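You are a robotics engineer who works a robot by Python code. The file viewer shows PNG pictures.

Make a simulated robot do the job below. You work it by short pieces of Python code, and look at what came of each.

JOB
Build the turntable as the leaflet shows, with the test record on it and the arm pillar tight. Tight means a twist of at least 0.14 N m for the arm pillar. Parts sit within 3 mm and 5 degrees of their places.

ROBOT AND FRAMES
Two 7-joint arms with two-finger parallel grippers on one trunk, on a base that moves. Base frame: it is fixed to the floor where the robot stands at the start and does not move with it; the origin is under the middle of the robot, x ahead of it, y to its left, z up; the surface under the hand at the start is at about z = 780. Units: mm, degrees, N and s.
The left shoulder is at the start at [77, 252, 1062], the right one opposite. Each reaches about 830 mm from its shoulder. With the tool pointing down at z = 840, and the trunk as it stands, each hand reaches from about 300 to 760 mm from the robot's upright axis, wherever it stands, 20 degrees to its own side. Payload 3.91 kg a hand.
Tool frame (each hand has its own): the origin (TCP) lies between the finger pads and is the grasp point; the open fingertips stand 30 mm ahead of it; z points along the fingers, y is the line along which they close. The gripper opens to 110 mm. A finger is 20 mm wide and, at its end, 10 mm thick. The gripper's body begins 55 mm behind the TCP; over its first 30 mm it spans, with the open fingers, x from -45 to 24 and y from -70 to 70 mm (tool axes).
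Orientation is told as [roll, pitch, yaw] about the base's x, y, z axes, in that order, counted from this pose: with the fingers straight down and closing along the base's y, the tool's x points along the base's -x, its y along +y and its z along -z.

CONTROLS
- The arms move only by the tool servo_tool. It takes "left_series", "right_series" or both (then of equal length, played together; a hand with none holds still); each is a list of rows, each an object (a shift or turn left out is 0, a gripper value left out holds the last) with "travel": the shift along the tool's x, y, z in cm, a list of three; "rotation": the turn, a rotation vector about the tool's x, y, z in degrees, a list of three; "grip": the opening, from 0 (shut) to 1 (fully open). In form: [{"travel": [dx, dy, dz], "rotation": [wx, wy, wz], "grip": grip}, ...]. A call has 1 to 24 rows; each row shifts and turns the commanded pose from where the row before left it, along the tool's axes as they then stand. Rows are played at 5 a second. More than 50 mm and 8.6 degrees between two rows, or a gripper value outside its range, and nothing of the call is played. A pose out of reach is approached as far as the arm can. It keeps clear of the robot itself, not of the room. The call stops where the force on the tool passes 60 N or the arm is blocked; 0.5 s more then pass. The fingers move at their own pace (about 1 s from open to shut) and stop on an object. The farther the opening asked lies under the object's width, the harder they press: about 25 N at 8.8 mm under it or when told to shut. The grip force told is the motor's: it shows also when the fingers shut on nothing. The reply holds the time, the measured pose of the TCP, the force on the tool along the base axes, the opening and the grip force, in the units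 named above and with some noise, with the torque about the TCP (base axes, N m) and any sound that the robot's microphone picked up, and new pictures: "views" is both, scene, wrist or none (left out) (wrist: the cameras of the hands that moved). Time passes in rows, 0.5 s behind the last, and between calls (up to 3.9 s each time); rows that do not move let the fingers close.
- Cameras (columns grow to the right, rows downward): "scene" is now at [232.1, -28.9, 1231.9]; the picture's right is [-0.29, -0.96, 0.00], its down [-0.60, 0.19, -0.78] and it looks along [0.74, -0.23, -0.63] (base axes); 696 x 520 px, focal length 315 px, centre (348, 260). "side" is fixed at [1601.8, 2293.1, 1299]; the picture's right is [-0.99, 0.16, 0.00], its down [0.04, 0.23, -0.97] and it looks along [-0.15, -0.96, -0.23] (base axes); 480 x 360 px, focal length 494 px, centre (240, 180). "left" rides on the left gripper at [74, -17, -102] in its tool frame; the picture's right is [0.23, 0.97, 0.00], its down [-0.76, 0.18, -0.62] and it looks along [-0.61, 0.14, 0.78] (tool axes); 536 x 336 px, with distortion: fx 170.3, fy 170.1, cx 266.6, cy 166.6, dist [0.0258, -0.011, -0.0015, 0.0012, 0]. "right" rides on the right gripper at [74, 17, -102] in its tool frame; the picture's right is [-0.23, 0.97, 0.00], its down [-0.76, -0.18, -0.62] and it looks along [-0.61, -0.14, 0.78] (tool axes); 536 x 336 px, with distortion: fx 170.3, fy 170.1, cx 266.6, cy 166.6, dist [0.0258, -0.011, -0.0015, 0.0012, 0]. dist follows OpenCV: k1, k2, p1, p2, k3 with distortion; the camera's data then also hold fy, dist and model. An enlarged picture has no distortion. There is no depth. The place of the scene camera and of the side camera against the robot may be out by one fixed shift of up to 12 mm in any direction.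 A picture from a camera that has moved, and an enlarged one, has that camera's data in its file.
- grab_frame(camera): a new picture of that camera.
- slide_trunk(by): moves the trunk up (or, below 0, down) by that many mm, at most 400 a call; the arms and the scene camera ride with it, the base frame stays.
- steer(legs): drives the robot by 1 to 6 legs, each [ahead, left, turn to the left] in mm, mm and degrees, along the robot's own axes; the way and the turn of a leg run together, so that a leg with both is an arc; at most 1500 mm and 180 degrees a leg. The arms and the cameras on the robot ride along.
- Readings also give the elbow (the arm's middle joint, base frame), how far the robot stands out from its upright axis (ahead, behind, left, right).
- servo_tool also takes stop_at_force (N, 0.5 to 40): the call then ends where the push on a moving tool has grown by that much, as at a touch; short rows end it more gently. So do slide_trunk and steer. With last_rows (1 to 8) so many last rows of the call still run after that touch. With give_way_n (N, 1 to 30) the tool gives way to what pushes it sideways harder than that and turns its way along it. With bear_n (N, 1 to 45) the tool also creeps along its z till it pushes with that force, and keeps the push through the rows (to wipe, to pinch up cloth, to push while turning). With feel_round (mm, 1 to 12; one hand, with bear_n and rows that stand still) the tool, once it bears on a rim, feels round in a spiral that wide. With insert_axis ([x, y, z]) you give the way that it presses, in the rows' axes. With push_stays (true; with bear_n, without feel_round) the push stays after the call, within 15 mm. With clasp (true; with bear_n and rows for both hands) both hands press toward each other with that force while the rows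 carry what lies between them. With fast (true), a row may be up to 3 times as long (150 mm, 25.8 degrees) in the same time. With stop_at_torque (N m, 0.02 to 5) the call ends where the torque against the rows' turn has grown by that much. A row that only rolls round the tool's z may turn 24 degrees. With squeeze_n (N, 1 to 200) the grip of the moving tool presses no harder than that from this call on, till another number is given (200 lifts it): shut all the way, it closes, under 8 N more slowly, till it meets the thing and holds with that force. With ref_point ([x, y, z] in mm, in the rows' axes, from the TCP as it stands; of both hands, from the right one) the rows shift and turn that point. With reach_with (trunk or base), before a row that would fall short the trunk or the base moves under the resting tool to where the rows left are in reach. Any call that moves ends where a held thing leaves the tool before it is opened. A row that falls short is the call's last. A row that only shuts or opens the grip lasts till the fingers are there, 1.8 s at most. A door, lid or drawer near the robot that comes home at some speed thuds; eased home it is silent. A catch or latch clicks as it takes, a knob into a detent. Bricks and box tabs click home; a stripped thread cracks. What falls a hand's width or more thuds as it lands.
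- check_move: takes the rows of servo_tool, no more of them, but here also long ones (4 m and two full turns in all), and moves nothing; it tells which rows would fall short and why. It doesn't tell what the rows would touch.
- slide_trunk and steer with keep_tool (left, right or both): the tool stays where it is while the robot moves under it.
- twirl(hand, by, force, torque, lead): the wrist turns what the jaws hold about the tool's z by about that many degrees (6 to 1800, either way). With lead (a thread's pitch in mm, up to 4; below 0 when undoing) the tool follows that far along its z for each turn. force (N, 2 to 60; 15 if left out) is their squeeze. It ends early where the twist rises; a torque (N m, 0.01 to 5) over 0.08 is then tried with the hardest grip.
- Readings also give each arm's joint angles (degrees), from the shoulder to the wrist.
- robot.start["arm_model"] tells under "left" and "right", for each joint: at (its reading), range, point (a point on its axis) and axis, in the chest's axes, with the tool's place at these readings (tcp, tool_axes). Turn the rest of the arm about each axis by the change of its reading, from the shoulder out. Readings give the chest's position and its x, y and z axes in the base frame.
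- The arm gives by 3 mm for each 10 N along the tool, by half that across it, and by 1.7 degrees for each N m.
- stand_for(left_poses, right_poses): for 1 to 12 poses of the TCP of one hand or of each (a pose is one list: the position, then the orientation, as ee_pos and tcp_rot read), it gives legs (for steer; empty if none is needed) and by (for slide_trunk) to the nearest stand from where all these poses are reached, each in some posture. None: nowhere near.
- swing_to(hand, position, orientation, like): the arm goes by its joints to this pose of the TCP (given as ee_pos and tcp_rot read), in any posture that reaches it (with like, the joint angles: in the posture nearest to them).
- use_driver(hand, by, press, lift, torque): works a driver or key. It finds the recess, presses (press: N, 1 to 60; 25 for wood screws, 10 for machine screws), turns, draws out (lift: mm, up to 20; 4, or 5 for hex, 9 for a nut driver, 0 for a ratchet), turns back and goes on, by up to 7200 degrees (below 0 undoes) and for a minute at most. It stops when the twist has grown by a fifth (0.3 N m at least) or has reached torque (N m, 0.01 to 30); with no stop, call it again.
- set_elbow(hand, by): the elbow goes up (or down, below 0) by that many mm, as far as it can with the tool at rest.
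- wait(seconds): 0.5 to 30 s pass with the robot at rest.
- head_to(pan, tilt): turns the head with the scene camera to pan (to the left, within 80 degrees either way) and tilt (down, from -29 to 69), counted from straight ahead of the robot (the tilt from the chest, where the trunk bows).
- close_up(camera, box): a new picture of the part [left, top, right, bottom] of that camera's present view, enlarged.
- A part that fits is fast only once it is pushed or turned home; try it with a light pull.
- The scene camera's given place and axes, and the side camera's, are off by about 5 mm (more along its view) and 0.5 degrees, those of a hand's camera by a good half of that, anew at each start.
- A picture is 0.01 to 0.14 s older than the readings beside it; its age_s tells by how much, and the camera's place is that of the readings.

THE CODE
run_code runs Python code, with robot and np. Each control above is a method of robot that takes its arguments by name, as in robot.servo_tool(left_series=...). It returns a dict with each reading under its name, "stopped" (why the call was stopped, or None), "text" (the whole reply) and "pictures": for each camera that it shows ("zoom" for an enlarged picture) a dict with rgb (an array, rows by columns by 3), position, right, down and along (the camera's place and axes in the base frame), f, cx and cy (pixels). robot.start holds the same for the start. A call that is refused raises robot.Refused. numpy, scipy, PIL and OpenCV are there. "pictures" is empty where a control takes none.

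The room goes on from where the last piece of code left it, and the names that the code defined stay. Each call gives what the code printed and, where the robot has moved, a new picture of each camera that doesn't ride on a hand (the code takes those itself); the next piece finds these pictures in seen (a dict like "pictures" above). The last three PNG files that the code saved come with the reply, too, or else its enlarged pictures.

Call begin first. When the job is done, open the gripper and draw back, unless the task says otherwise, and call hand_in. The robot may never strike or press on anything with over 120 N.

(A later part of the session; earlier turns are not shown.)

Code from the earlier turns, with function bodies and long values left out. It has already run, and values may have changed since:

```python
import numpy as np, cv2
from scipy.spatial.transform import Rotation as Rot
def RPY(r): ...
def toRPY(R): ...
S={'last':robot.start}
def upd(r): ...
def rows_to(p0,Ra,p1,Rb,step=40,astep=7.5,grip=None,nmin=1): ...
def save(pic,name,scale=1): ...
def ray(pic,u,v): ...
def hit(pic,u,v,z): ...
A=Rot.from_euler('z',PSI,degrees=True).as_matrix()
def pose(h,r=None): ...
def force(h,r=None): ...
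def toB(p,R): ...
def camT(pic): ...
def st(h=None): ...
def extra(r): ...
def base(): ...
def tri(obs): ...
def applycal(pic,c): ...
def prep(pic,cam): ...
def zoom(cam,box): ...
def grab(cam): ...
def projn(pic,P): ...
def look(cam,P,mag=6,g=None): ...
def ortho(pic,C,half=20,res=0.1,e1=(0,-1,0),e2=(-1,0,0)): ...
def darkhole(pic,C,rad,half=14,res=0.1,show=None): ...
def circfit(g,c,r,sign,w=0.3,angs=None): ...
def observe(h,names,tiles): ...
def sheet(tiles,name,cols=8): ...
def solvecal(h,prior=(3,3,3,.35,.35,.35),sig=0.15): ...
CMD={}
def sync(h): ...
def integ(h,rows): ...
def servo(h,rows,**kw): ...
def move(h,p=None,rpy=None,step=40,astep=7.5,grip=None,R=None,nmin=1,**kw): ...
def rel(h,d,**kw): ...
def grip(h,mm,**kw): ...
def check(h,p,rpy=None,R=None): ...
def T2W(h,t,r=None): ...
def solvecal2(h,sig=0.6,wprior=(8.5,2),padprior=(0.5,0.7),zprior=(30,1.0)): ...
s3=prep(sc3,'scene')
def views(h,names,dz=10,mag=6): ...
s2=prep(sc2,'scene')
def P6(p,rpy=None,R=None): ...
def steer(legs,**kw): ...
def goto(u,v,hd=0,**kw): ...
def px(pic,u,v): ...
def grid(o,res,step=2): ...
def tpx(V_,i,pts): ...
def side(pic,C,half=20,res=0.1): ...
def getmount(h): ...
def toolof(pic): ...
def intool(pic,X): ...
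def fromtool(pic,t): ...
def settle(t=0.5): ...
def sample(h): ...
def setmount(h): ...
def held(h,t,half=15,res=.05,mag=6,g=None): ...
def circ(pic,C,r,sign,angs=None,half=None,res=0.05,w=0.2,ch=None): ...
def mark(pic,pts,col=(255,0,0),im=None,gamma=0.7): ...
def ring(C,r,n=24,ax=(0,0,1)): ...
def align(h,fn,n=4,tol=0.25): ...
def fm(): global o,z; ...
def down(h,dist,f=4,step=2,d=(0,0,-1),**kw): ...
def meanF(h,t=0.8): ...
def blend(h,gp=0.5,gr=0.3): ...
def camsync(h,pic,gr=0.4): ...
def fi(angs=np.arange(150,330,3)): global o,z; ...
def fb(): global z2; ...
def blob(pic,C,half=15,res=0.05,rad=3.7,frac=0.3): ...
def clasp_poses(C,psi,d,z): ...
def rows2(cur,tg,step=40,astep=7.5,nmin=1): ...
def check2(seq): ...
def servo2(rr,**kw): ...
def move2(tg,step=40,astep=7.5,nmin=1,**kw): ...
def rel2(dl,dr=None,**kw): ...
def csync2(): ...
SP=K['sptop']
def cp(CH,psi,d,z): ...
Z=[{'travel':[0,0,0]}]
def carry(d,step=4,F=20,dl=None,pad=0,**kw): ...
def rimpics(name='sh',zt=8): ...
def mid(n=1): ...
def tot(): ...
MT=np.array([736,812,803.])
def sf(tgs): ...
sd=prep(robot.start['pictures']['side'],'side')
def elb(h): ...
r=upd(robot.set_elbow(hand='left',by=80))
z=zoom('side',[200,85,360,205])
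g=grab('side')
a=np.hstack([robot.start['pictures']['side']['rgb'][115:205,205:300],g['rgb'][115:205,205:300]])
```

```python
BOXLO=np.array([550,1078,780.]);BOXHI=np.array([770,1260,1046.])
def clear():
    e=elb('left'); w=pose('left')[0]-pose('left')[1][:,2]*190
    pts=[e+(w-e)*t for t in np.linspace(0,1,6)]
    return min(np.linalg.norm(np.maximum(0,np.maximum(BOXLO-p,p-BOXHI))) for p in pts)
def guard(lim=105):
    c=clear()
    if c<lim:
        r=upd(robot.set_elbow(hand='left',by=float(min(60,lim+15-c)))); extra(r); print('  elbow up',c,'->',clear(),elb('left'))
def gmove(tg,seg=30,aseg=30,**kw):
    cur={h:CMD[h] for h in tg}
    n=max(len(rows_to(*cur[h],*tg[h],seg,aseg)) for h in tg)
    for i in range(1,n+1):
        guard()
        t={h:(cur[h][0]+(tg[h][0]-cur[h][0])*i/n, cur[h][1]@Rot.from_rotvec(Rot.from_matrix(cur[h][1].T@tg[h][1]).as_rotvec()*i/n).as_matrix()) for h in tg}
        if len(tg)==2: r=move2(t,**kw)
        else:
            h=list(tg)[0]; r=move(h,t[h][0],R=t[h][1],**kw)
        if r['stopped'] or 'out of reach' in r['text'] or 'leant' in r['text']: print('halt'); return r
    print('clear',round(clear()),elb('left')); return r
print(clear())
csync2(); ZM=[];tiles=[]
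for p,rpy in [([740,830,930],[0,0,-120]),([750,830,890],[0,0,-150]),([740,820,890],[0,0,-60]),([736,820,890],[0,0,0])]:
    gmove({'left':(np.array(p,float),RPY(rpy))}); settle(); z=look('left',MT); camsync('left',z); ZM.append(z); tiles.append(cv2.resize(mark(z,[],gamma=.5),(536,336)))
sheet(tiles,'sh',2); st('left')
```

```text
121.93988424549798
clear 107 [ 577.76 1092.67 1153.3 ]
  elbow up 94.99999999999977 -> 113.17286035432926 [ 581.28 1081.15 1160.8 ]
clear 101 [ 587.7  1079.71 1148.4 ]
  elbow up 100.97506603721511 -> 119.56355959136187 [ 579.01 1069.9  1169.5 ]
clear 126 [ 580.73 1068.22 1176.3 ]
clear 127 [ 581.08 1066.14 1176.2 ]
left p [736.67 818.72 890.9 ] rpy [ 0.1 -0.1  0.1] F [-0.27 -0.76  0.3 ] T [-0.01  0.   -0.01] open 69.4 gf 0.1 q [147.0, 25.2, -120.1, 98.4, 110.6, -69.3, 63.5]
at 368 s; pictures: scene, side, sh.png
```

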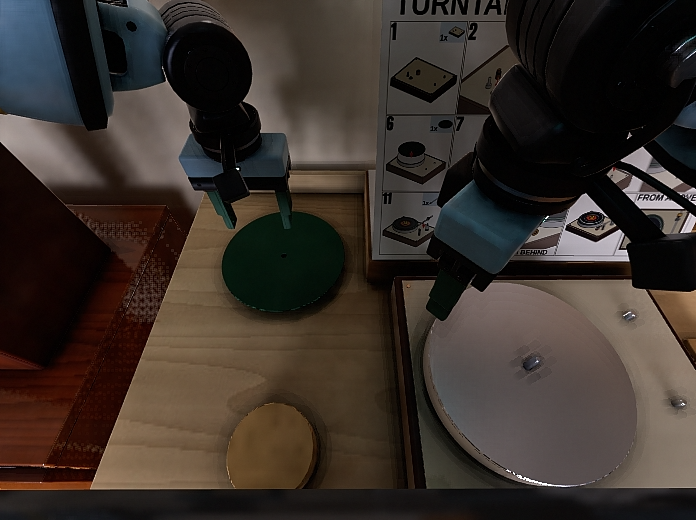

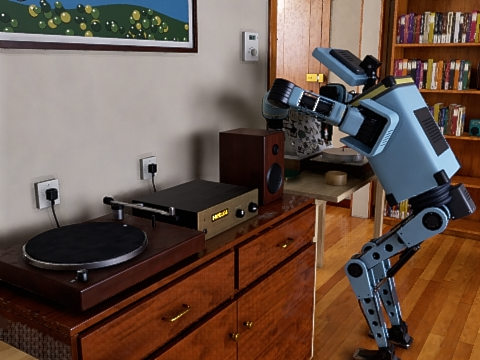

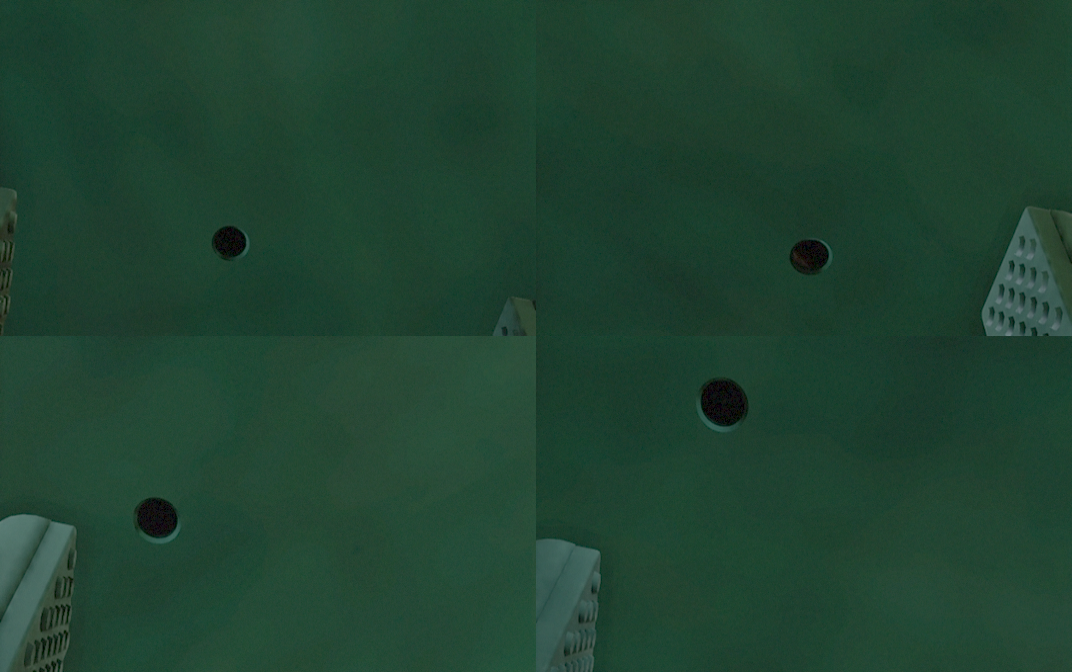

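```python
MT,e=tri([px(ZM[0],230.5,243),px(ZM[1],811-536,256.5),px(ZM[2],157.5,521-336),px(ZM[3],722-536,404.5-336)]); print(MT,e)
gmove({'left':(np.array([760,820,940.]),RPY([0,0,0]))}); settle(); g=grab('left'); z=look('left',MT,g=g,mag=1.7)
Pm,rm,e,o=circ(z,MT,95,0,res=.25,half=125,w=.08,ch=[1,0,0]); print(Pm,rm,e); save(o,'sh')
MTH={'left':MT.copy(),'right':MT+[2.4,-0.8,0]}
check2([cp(MTH,45,106,930),cp(MTH,45,106,828)])
```

```text
[722.18 795.27 802.09] [0.44, 1.25, 0.69, 1.12]
clear 145 [ 575.86 1062.39 1190.1 ]
[722.84 794.04 802.09] 95.03244504912644 0.21594694551028937
6 every row is in reach
at 369 s; pictures: scene, side, sh.png
```

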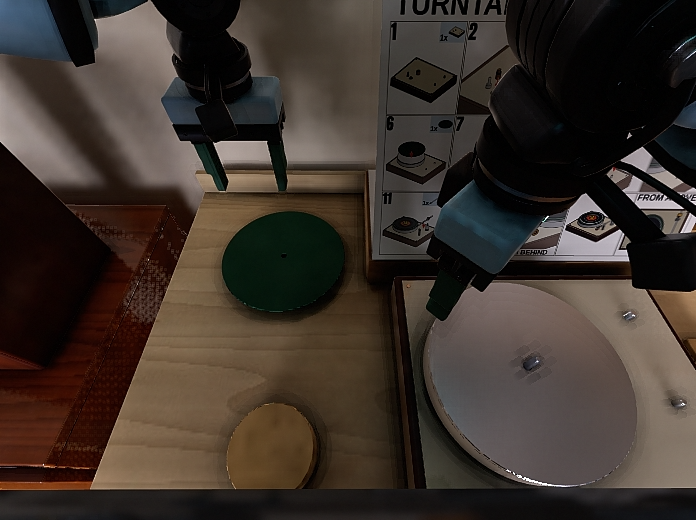

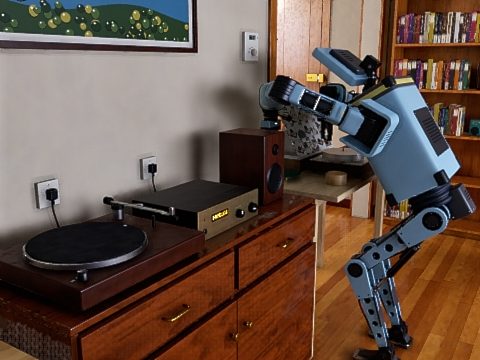

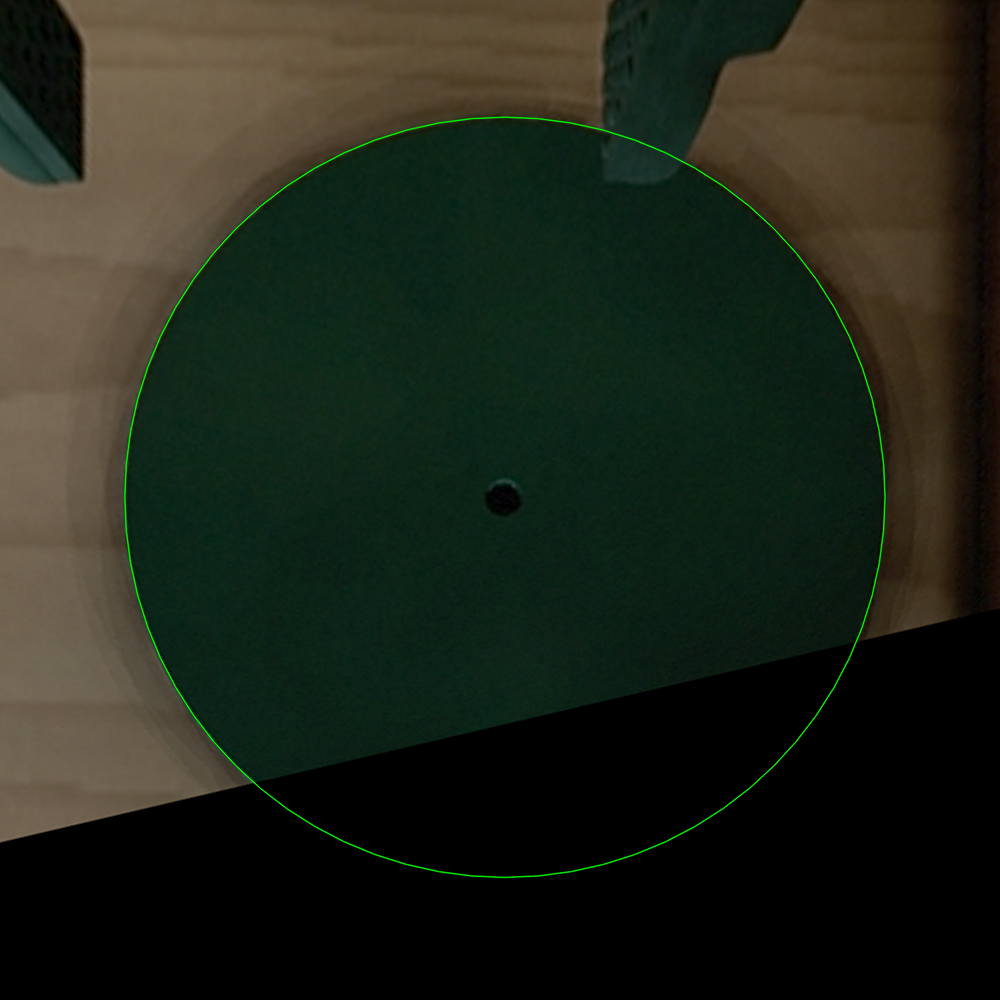

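```python
s0=prep(robot.start['pictures']['scene'],'scene')
print('socket',tri([(s0,17,97),(sd,149,165),(s2,247,68)]))
g=grab('left'); za=look('left',[690,672,830],g=g,mag=3); zb=look('scene',[690,672,830],mag=5)
save(np.hstack([cv2.resize(mark(za,[]),(804,504)),cv2.resize(mark(zb,[]),(675,504))]),'sh')
```

```text
socket (array([ 795.07, 1600.94,  990.64]), [10.03, 16.77, 10.47])
at 369 s; pictures: sh.png
```

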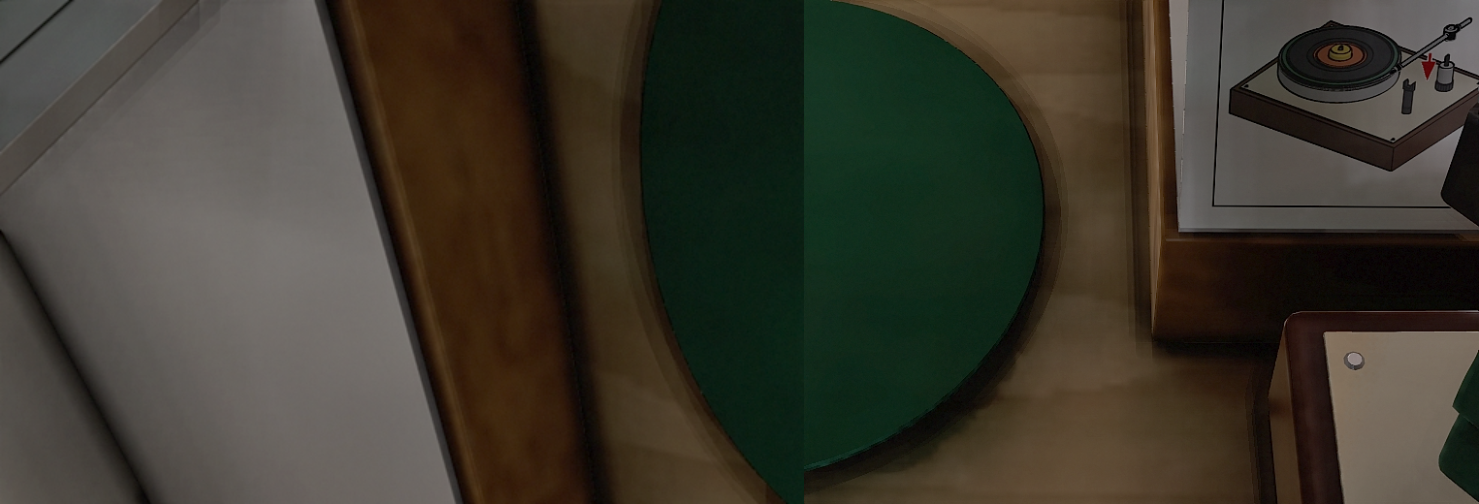

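```python
k=696/675
ref=hit(zb,(1043-804)*k,205*k,802); print('mat right edge',ref,'expected v',794.8-95)
print('stand corner foot',hit(zb,349*k,340*k,780),'plinth corner',hit(zb,(1285-804)*k,313*k,837))
print('left cam stand foot',hit(za,565*536/804,250*za['rgb'].shape[0]/504,780),hit(za,600*536/804,450*za['rgb'].shape[0]/504,780))
def vline(obs):
    M=np.zeros((2,2));b=np.zeros(2)
    for pic,u,v in obs:
        o,d=ray(pic,u,v);d=d[:2]/np.linalg.norm(d[:2]);P=np.eye(2)-np.outer(d,d);M+=P;b+=P@o[:2]
    return np.linalg.solve(M,b)
print('door frame',vline([(s3,257,8),(s0,292,40),(s2,503,35),(sd,268,60)]),vline([(s3,257,8),(sd,268,60)]))
gs=grab('scene'); print('rail foot',hit(gs,280,192,780),'sideboard back',hit(gs,120,205,789))
```

```text
mat right edge [728.11 701.91 802.  ] expected v 699.8
stand corner foot [689.88 666.09 780.  ] plinth corner [664.63 632.14 837.  ]
left cam stand foot [743.95 665.   780.  ] [803.8  665.91 780.  ]
door frame [910.52 541.59] [968.13 482.74]
rail foot [894.09 828.44 780.  ] sideboard back [ 849.75 1116.47  789.  ]
at 369 s; pictures: none, as the robot has not moved
```

```python
r=servo2({'left_series':[{'grip':60/110}],'right_series':[{'grip':60/110}]})
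csync2()
gmove({'left':cp(MTH,42,105,940)['left']})
move('right',[600,690,965],[0,0,42]); csync2()
gmove(cp(MTH,42,105,925)); csync2(); st()
est={'left':[],'right':[]}; tiles=[]
for zz in (905,895,885):
    gmove(cp(MTH,42,105,zz)); settle()
    for h in('left','right'):
        z=look(h,MTH[h]); camsync(h,z); P,r_,e,o=circ(z,MTH[h],4.4,0,half=10,w=.25,ch=[0,1,0]); est[h].append(P); print(h,P,r_); tiles.append(mark(dict(rgb=o),[],gamma=.7))
sheet(tiles[0::2]+tiles[1::2],'sh',3)
```

```text
elbow up 103.09999999999968 -> 121.80422202210647 [ 581.06 1076.99 1167.8 ]
  !! cmd-meas [-0.55  3.02  2.7 ] 0.28284264067556075
clear 110 [ 581.28 1081.15 1156.2 ]
clear 107 [ 581.96 1081.74 1153.4 ]
left p [800.41 864.59 926.  ] rpy [   0.     0.  -138.2] F [-0.01 -0.14 -0.8 ] T [0.02 0.02 0.02] open 59.7 gf 0.1 q [140.9, 28.5, -110.3, 83.1, 108.0, -81.5, -87.8]
right p [643.71 723.08 923.9 ] rpy [ 0.   0.  41.8] F [-0.07  0.08 -0.4 ] T [ 0.02 -0.02  0.02] open 60.1 gf 0.1 q [124.6, 9.7, -84.2, 101.2, -86.4, 95.6, -130.0]
clear 98 [ 586.57 1082.7  1145.7 ]
left [722.74 795.94 802.09] 4.468433398111112
right [724.63 794.7  802.09] 4.482226015405413
  elbow up 99.82236453786705 -> 114.10351542458086 [ 585.24 1072.8  1163.9 ]
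clear 108 [ 585.16 1072.73 1157.9 ]
left [721.95 795.73 802.09] 4.70213011102426
right [724.59 794.75 802.09] 4.419571704230554
clear 102 [ 588.41 1076.61 1153.5 ]
left [722.1  795.47 802.09] 4.398278579719749
right [724.05 794.64 802.09] 4.552826783595509
at 385 s; pictures: scene, side, sh.png
```

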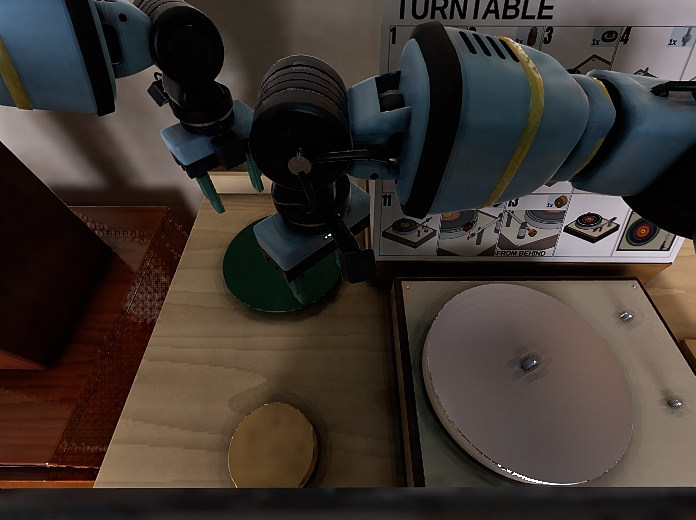

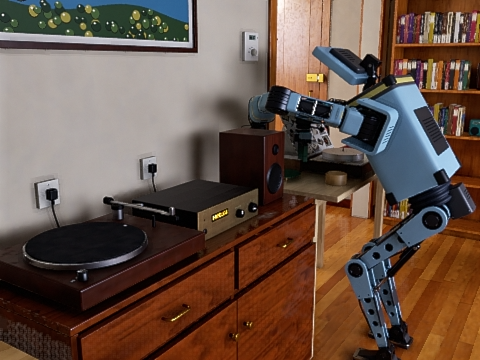

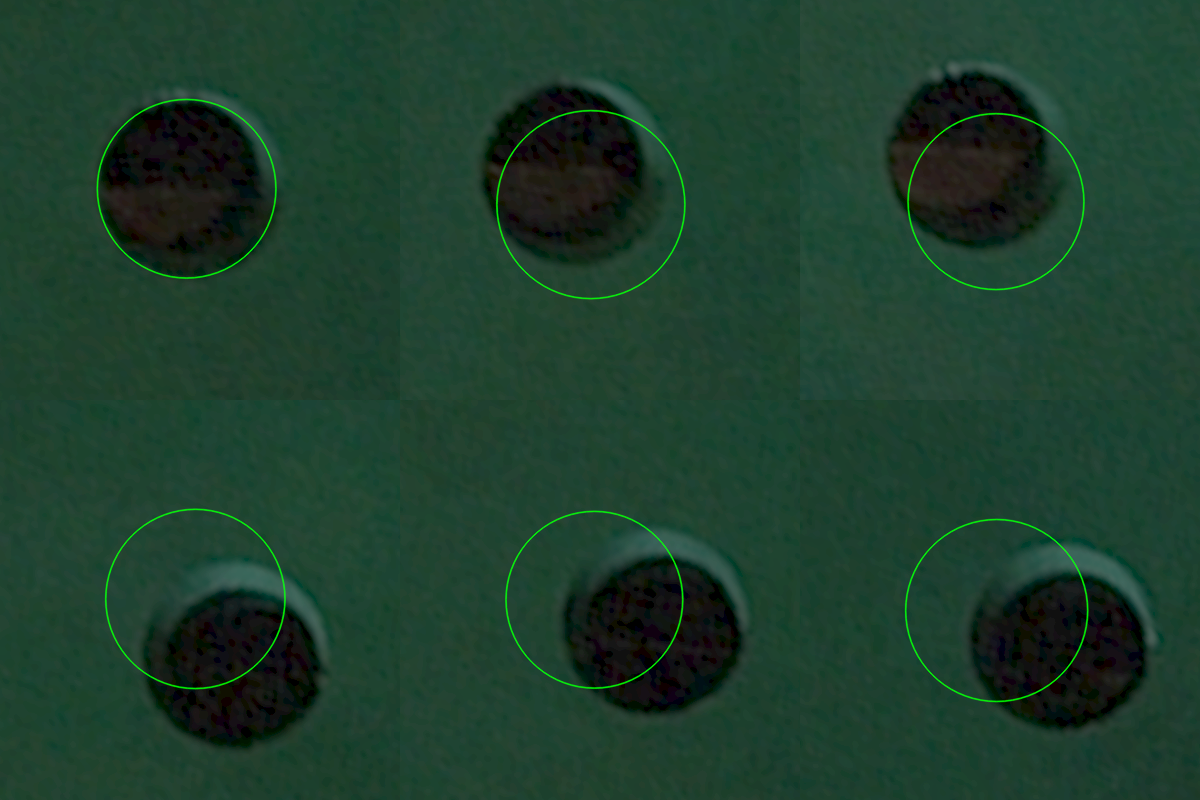

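```python
MTH={'left':np.array([722.6,795.3,801]),'right':np.array([724.0,793.3,801])}
guard(125)
gmove(cp(MTH,42,105,845),seg=20); csync2()
guard(110)
gmove(cp(MTH,42,104.5,824.5),seg=21,step=4,stop_at_force=4); csync2(); st()
def matpics(name='sh',zt=24,d=99.3,world=False):
    t=[];out={}
    for h in('left','right'):
        g=grab(h); z=look(h,fromtool(g,[-5,0,22]),g=g,mag=3.2); p,R=toolof(z); out[h]=z
        pts=ring(MTH[h],95,120) if world else ring(fromtool(z,[-d,0,zt]),95,120,ax=R[:,2])
        t.append(cv2.resize(mark(z,pts,gamma=.55),(804,504))); print(h,intool(z,MTH[h]))
    sheet(t,name,2); return out
zz=matpics(world=True)
```

```text
elbow up 101.56262568854704 -> 135.8511452650581 [ 581.54 1052.36 1189.3 ]
clear 91 [ 594.86 1065.53 1140.3 ]
  elbow up 90.54089753825082 -> 125.23234992318558 [ 592.17 1040.13 1175.6 ]
clear 88 [ 596.44 1060.67 1138.7 ]
left p [801.04 865.54 824.9 ] rpy [   0.     0.1 -138.1] F [ 0.07 -0.08  0.4 ] T [-0.01  0.02 -0.02] open 59.7 gf 0.1 q [139.9, 24.0, -126.5, 83.4, 111.3, -64.2, -88.9]
right p [646.04 723.91 823.5 ] rpy [-0.   0.1 41.6] F [ 0.13 -1.21 -0.2 ] T [0.02 0.01 0.02] open 60.1 gf 0.0 q [116.7, 9.8, -91.9, 100.8, -96.0, 88.2, -130.5]
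left [-106.45    1.02   23.28]
right [-103.82   -0.45   23.1 ]
at 393 s; pictures: scene, side, sh.png
```

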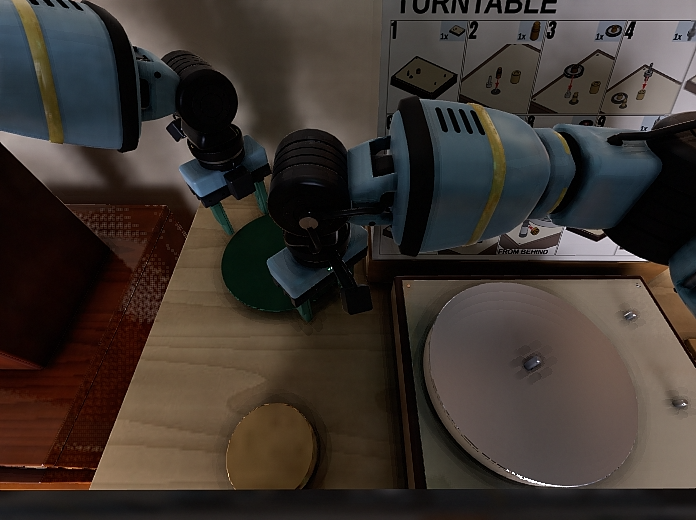

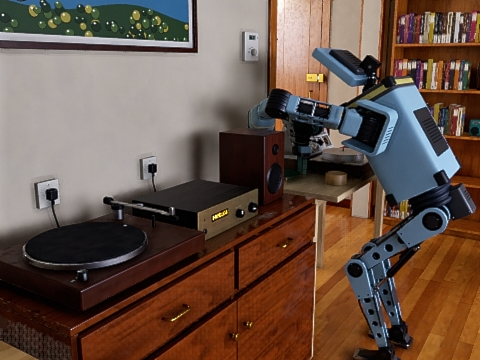

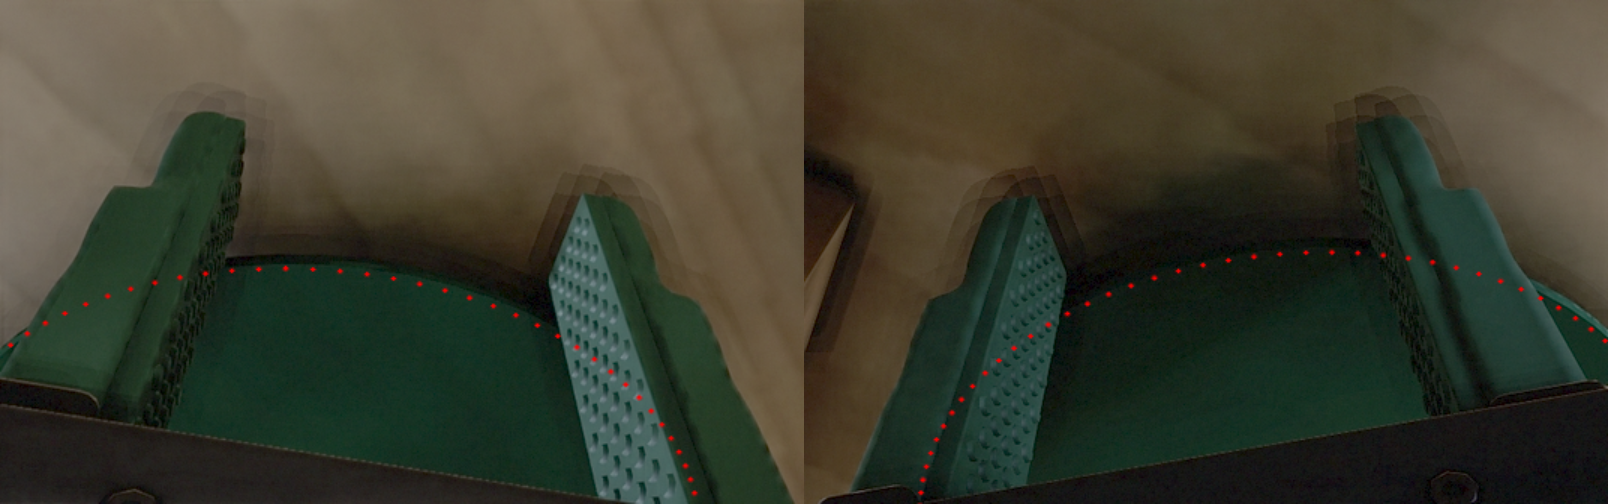

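```python
RC={'right':RPY([0,0,42]),'left':RPY([0,0,-138])}
guard(130)
o_=RC['left'][:,0]; rel2(-o_*3.5,o_*1.0); guard(125)
r=servo2({'left_series':Z*6,'right_series':Z*6},clasp=True,bear_n=8,ref_point=[-100,0,25]); st(); print(clear(),meanF('left'),meanF('right'))
zz=matpics('sh0')
```

```text
elbow up 87.2268712750969 -> 134.21418429985883 [ 592.87 1022.86 1181.8 ]
left p [797.49 861.39 824.9 ] rpy [   0.1    0.7 -137.8] F [ 6.26  5.45 -0.2 ] T [ 0.17 -0.15  0.09] open 59.6 gf 0.2 q [149.4, 15.4, -143.7, 85.0, 127.6, -52.6, -94.1]
right p [649.64 728.76 823.9 ] rpy [ 0.   0.6 41.5] F [-5.64 -5.7   1.7 ] T [-0.1   0.16 -0.08] open 60.1 gf 0.1 q [116.7, 8.9, -91.9, 99.2, -95.6, 88.6, -131.1]
140.07175593039076 [ 6.39  5.13 -0.18] [-6.1  -5.29  1.06]
left [-100.01    1.29   23.83]
right [-99.84   1.52  21.04]
at 398 s; pictures: scene, side, sh0.png
```

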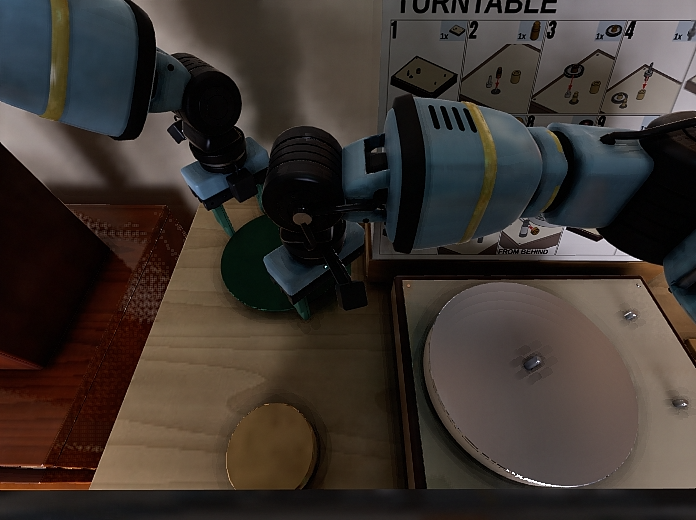

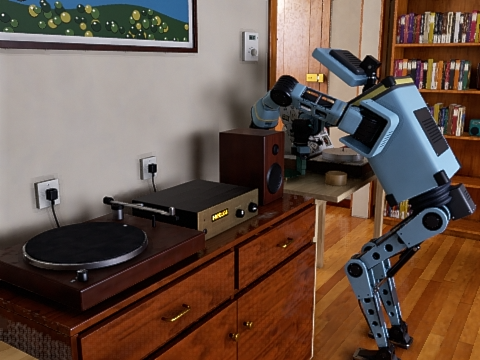

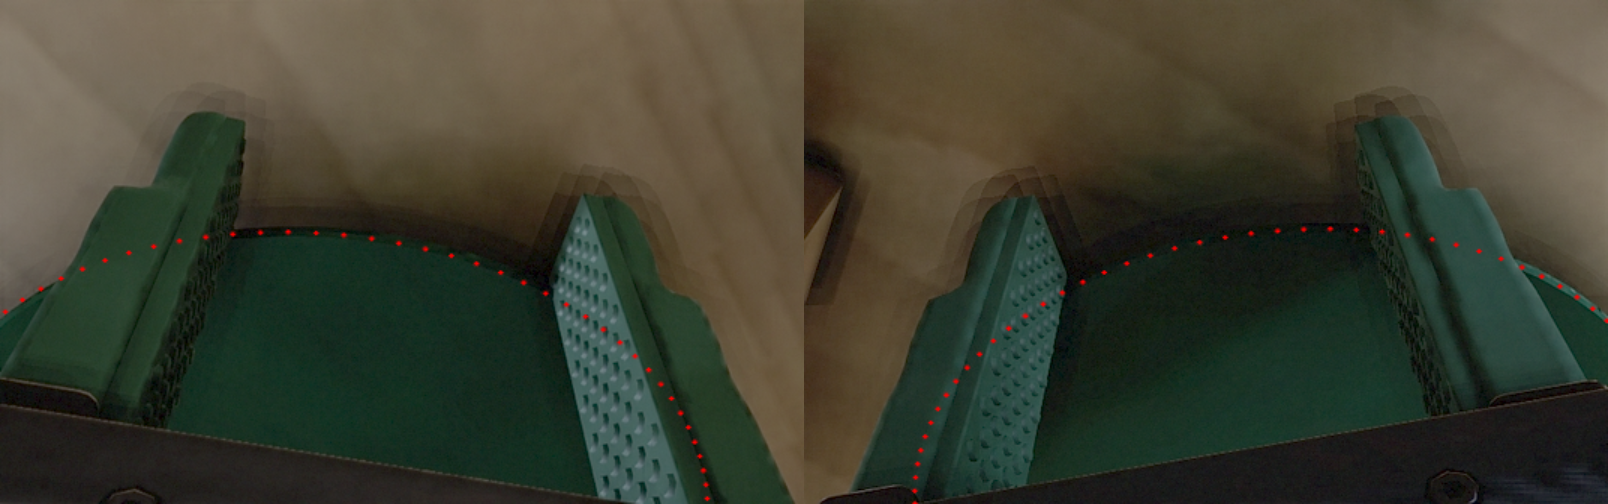

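```python
carry([0,0,12],step=3,F=10); print(clear(),meanF('left'),meanF('right')); zz=matpics('sh0')
save(zoom('side',[270,130,350,190]),'sh2',1.5)
```

```text
141.0824187043164 [ 7.81  6.71 -0.12] [-8.04 -6.86 -0.53]
left [-100.63    2.66   35.2 ]
right [-98.68  -0.66  31.74]
at 401 s; pictures: scene, side, sh0.png, sh2.png
```

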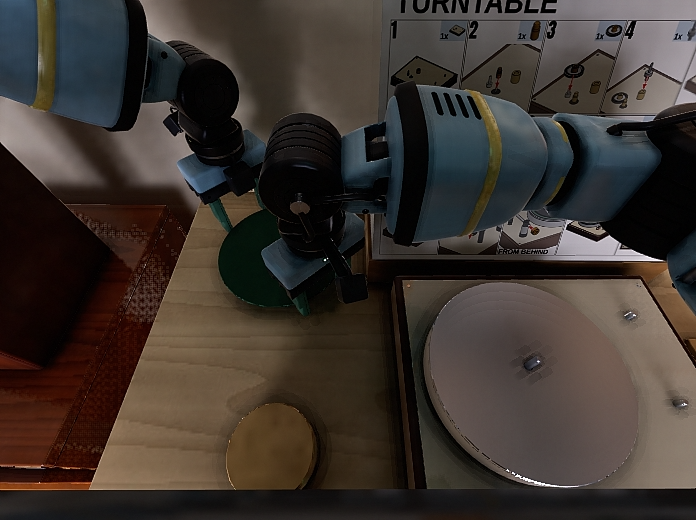

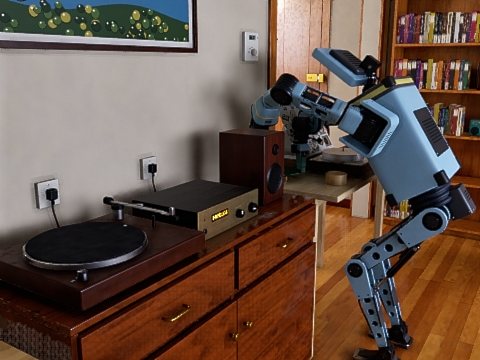

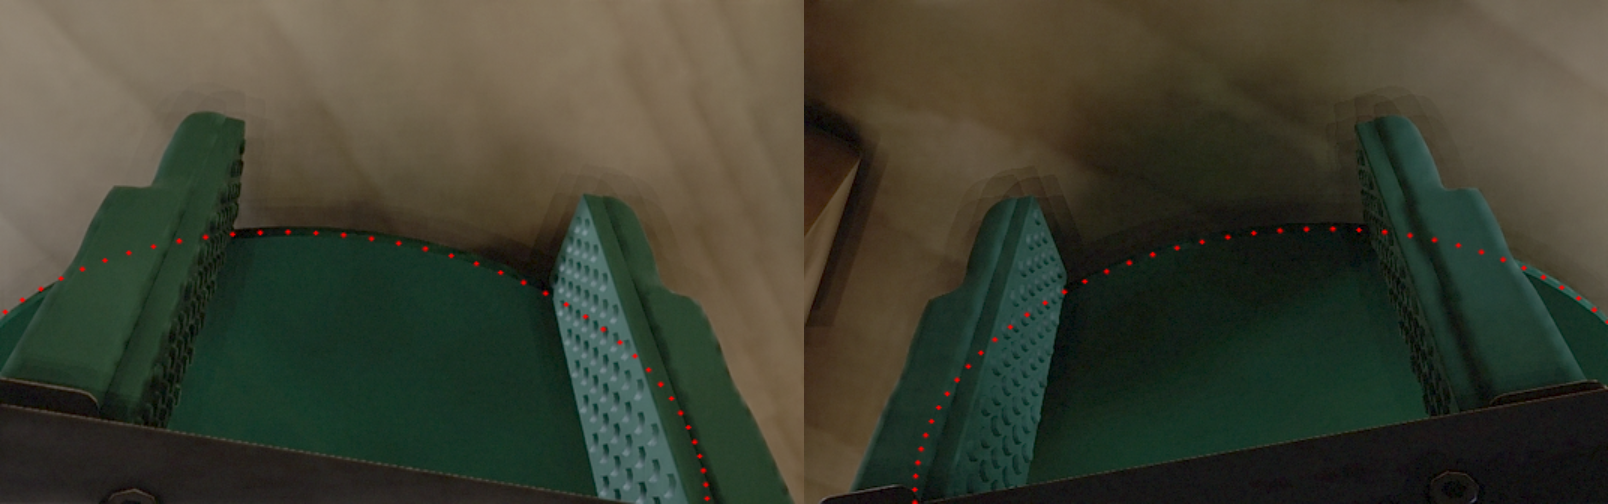

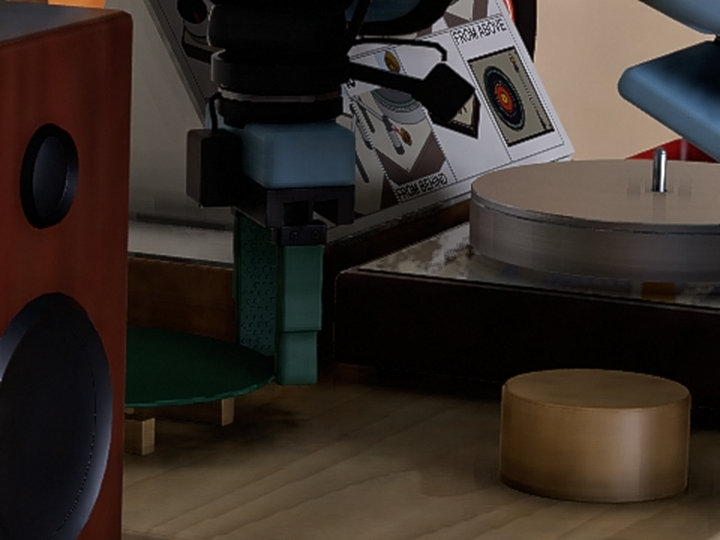

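```python
for i in range(3):
    r=carry([0,0,38],step=10,F=12); print(clear(),elb('left'))
st()
goto(56,640); print(meanF('left'),meanF('right')); st(); zz=matpics('sh0')
```

```text
155.8179197927103 [ 580.75 1031.   1208.1 ]
170.67207727829881 [ 568.85 1034.18 1222.3 ]
183.79877237607823 [ 561.5 1040.5 1232.8]
left p [795.94 861.5  950.7 ] rpy [   0.     0.9 -137.6] F [ 8.62  6.7  -0.2 ] T [ 0.24 -0.19  0.12] open 59.7 gf 0.1 q [159.1, 19.7, -135.3, 84.1, 129.6, -68.3, -95.1]
right p [648.82 727.12 948.2 ] rpy [-0.1  0.7 41.9] F [-9.2  -7.86  0.  ] T [-0.15  0.23 -0.18] open 60.1 gf 0.0 q [127.1, 8.2, -81.8, 97.9, -83.5, 98.7, -131.4]
base [ 56.66 644.05   0.6 ]
[ 8.11  8.5  -0.39] [-8.36 -8.39 -0.54]
left p [640.2  814.76 951.9 ] rpy [   0.     0.9 -137.2] F [8.46 7.49 0.4 ] T [ 0.21 -0.18  0.17] open 59.7 gf 0.1 q [159.1, 19.7, -135.3, 83.9, 129.6, -68.5, -95.3]
right p [493.8  679.55 948.  ] rpy [-0.1  0.8 42.2] F [-8.24 -8.36 -0.2 ] T [-0.21  0.21 -0.21] open 60.1 gf 0.0 q [127.1, 8.1, -81.8, 97.7, -83.5, 98.7, -131.4]
left [ 45.02  71.83 150.62]
right [-250.17  -70.1   143.75]
at 409 s; pictures: scene, side, sh0.png
```

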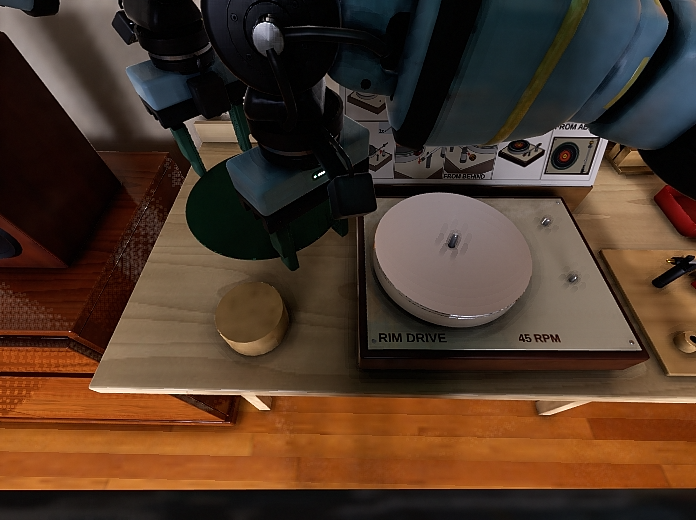

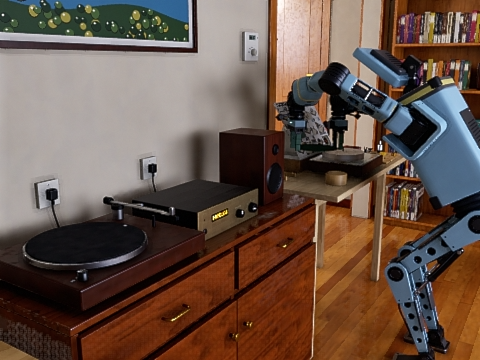

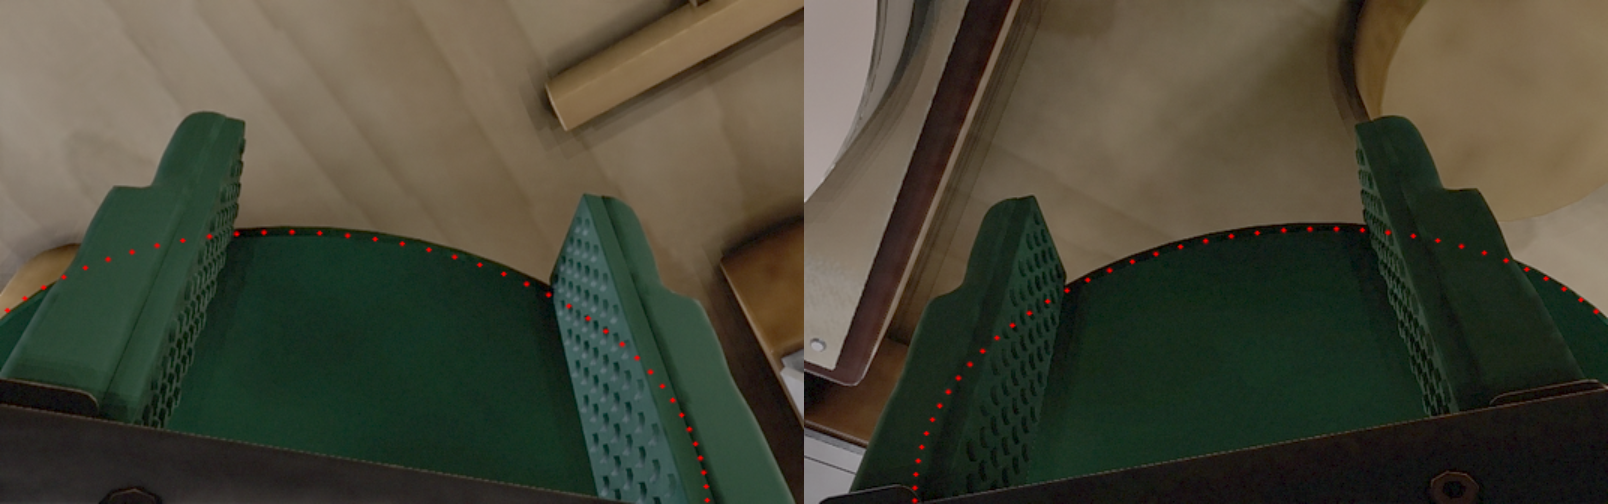

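```python
RC={'right':RPY([0,0,42.3]),'left':RPY([0,0,-137.4])}
zs0=look('scene',SP)
m,dz=mid(); print(m,dz)
carry([-m[0],-m[1],-2],step=12,F=12,dl=[-m[0],-m[1],-4]); settle(); m,dz=mid(); print(m,dz)
carry([-m[0],-m[1],933-m[2]],step=4,F=12); settle(); m,dz=mid(); print(m,dz); st()
zs1=look('scene',SP)
save(np.hstack([grid(ortho(zs0,SP,15,.05),.05,1),grid(mark(dict(rgb=ortho(zs1,[SP[0],SP[1],m[2]-23.5],15,.05)),[]),.05,1)]),'sh')
save(zoom('side',[315,125,395,185]),'sh2',1.5)
```

```text
[ 37.79 238.01 949.69] 3.012439922932799
[ -0.49  -1.62 947.7 ] -0.452661928011139
[  0.51   0.98 931.93] 0.438304381141279
left p [560.16 539.81 931.6 ] rpy [   0.    -0.8 -137.5] F [6.22 7.79 0.7 ] T [-0.39  0.44 -0.01] open 59.5 gf 0.5 q [149.8, -10.9, -117.4, 69.8, 129.1, -72.3, -70.3]
right p [498.54 478.69 931.3 ] rpy [ 0.1 -0.7 42.6] F [-6.48 -6.56 -1.  ] T [ 0.39 -0.4  -0.03] open 60.1 gf 0.0 q [121.1, 42.7, -77.1, 119.9, -85.2, 100.2, -144.7]
at 416 s; pictures: scene, side, sh.png, sh2.png
```

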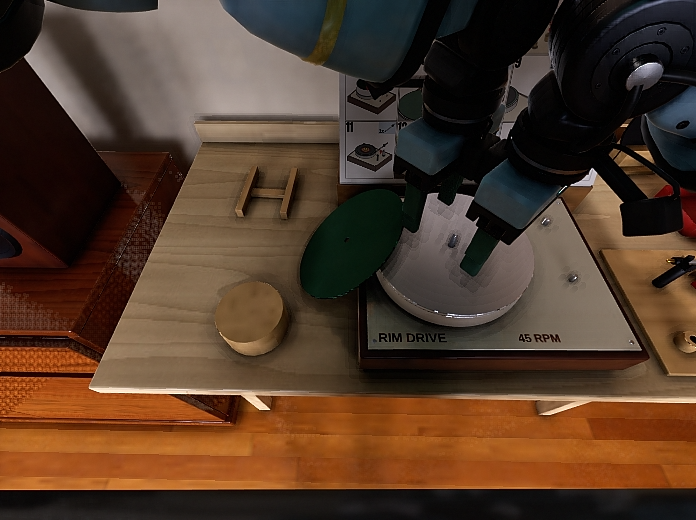

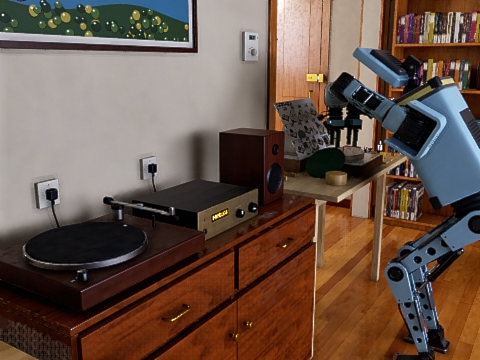

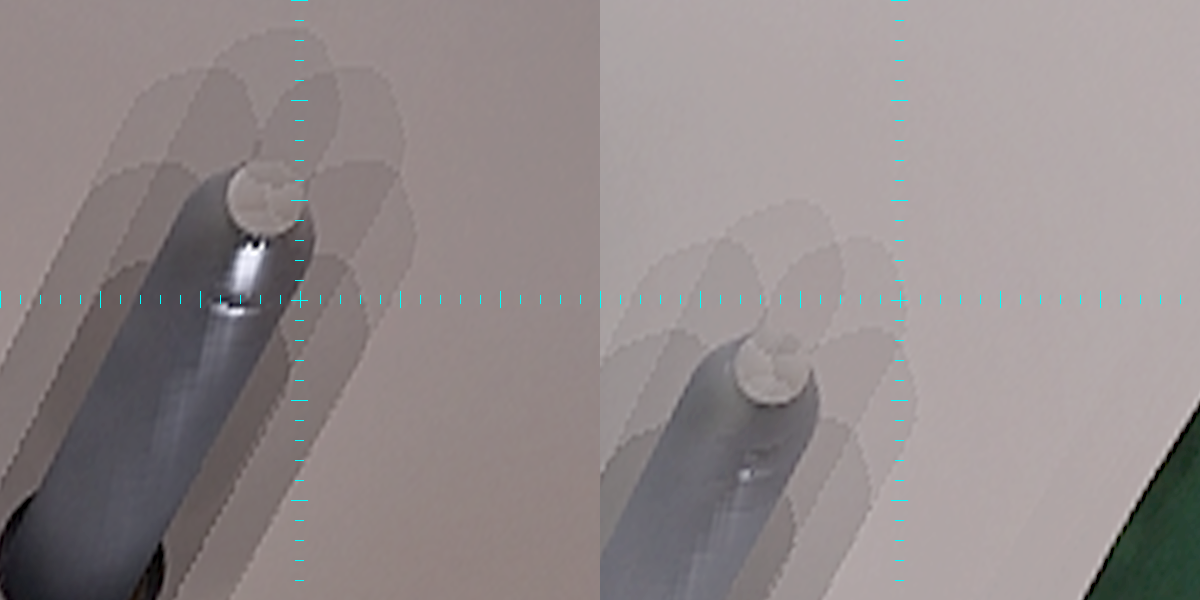

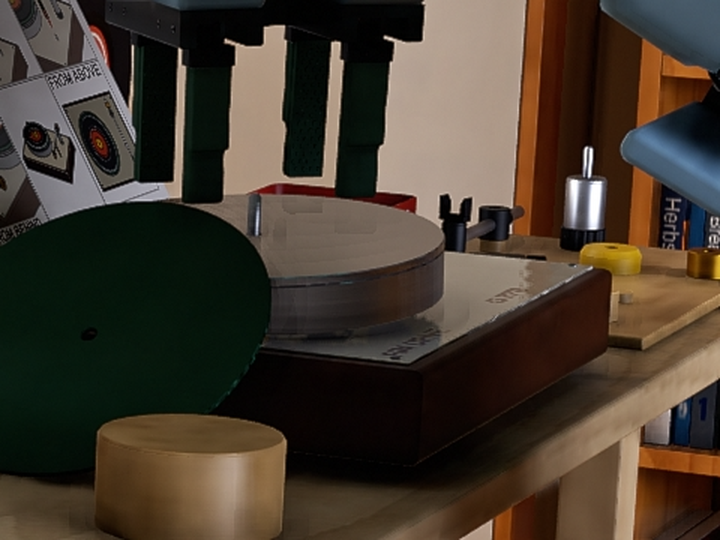

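```python
rr={h+'_series':[{'travel':[0.4,0,-0.05]}]*5+[{'travel':[0.8,0,-1.2]}]*5 for h in RC}
r=servo2(rr); csync2(); st()
move2({'left':(np.array([540,720,1010.]),RPY([0,0,-90])),'right':(np.array([450,350,990.]),RPY([0,0,0]))}); csync2(); st()
gs=grab('scene'); zA=look('scene',[540,690,830],mag=3,g=gs); save(mark(zA,[]),'sh',1.6)
zB=zoom('side',[295,135,375,195]); save(mark(zB,[]),'sh2',2)
```

```text
left p [600.16 578.69 994.1 ] rpy [  -0.     0.1 -137.7] F [-0.07  0.08  0.1 ] T [0.01 0.02 0.02] open 59.6 gf 0.0 q [150.1, -6.4, -113.1, 62.9, 126.9, -82.0, -77.3]
right p [453.9  440.41 995.9 ] rpy [-0.1  0.  42.6] F [-0.23 -0.2  -0.2 ] T [ 0.05 -0.01  0.03] open 60.1 gf 0.1 q [129.0, 50.3, -73.9, 126.4, -73.4, 104.3, -143.3]
left p [ 542.89  716.66 1011.1 ] rpy [  0.2   0.5 -89.9] F [-0.54 -0.6  -0.2 ] T [ 0.01 -0.    0.01] open 59.6 gf 0.0 q [153.8, 21.2, -106.8, 97.2, 118.4, -83.2, -20.6]
right p [450.25 349.66 988.3 ] rpy [-0.5  0.4 -0.1] F [ 0.13 -0.15  0.2 ] T [-0.   -0.04 -0.04] open 60.1 gf 0.1 q [129.1, 66.6, -74.8, 127.6, -74.1, 105.8, -116.0]
at 421 s; pictures: scene, side, sh.png, sh2.png
```

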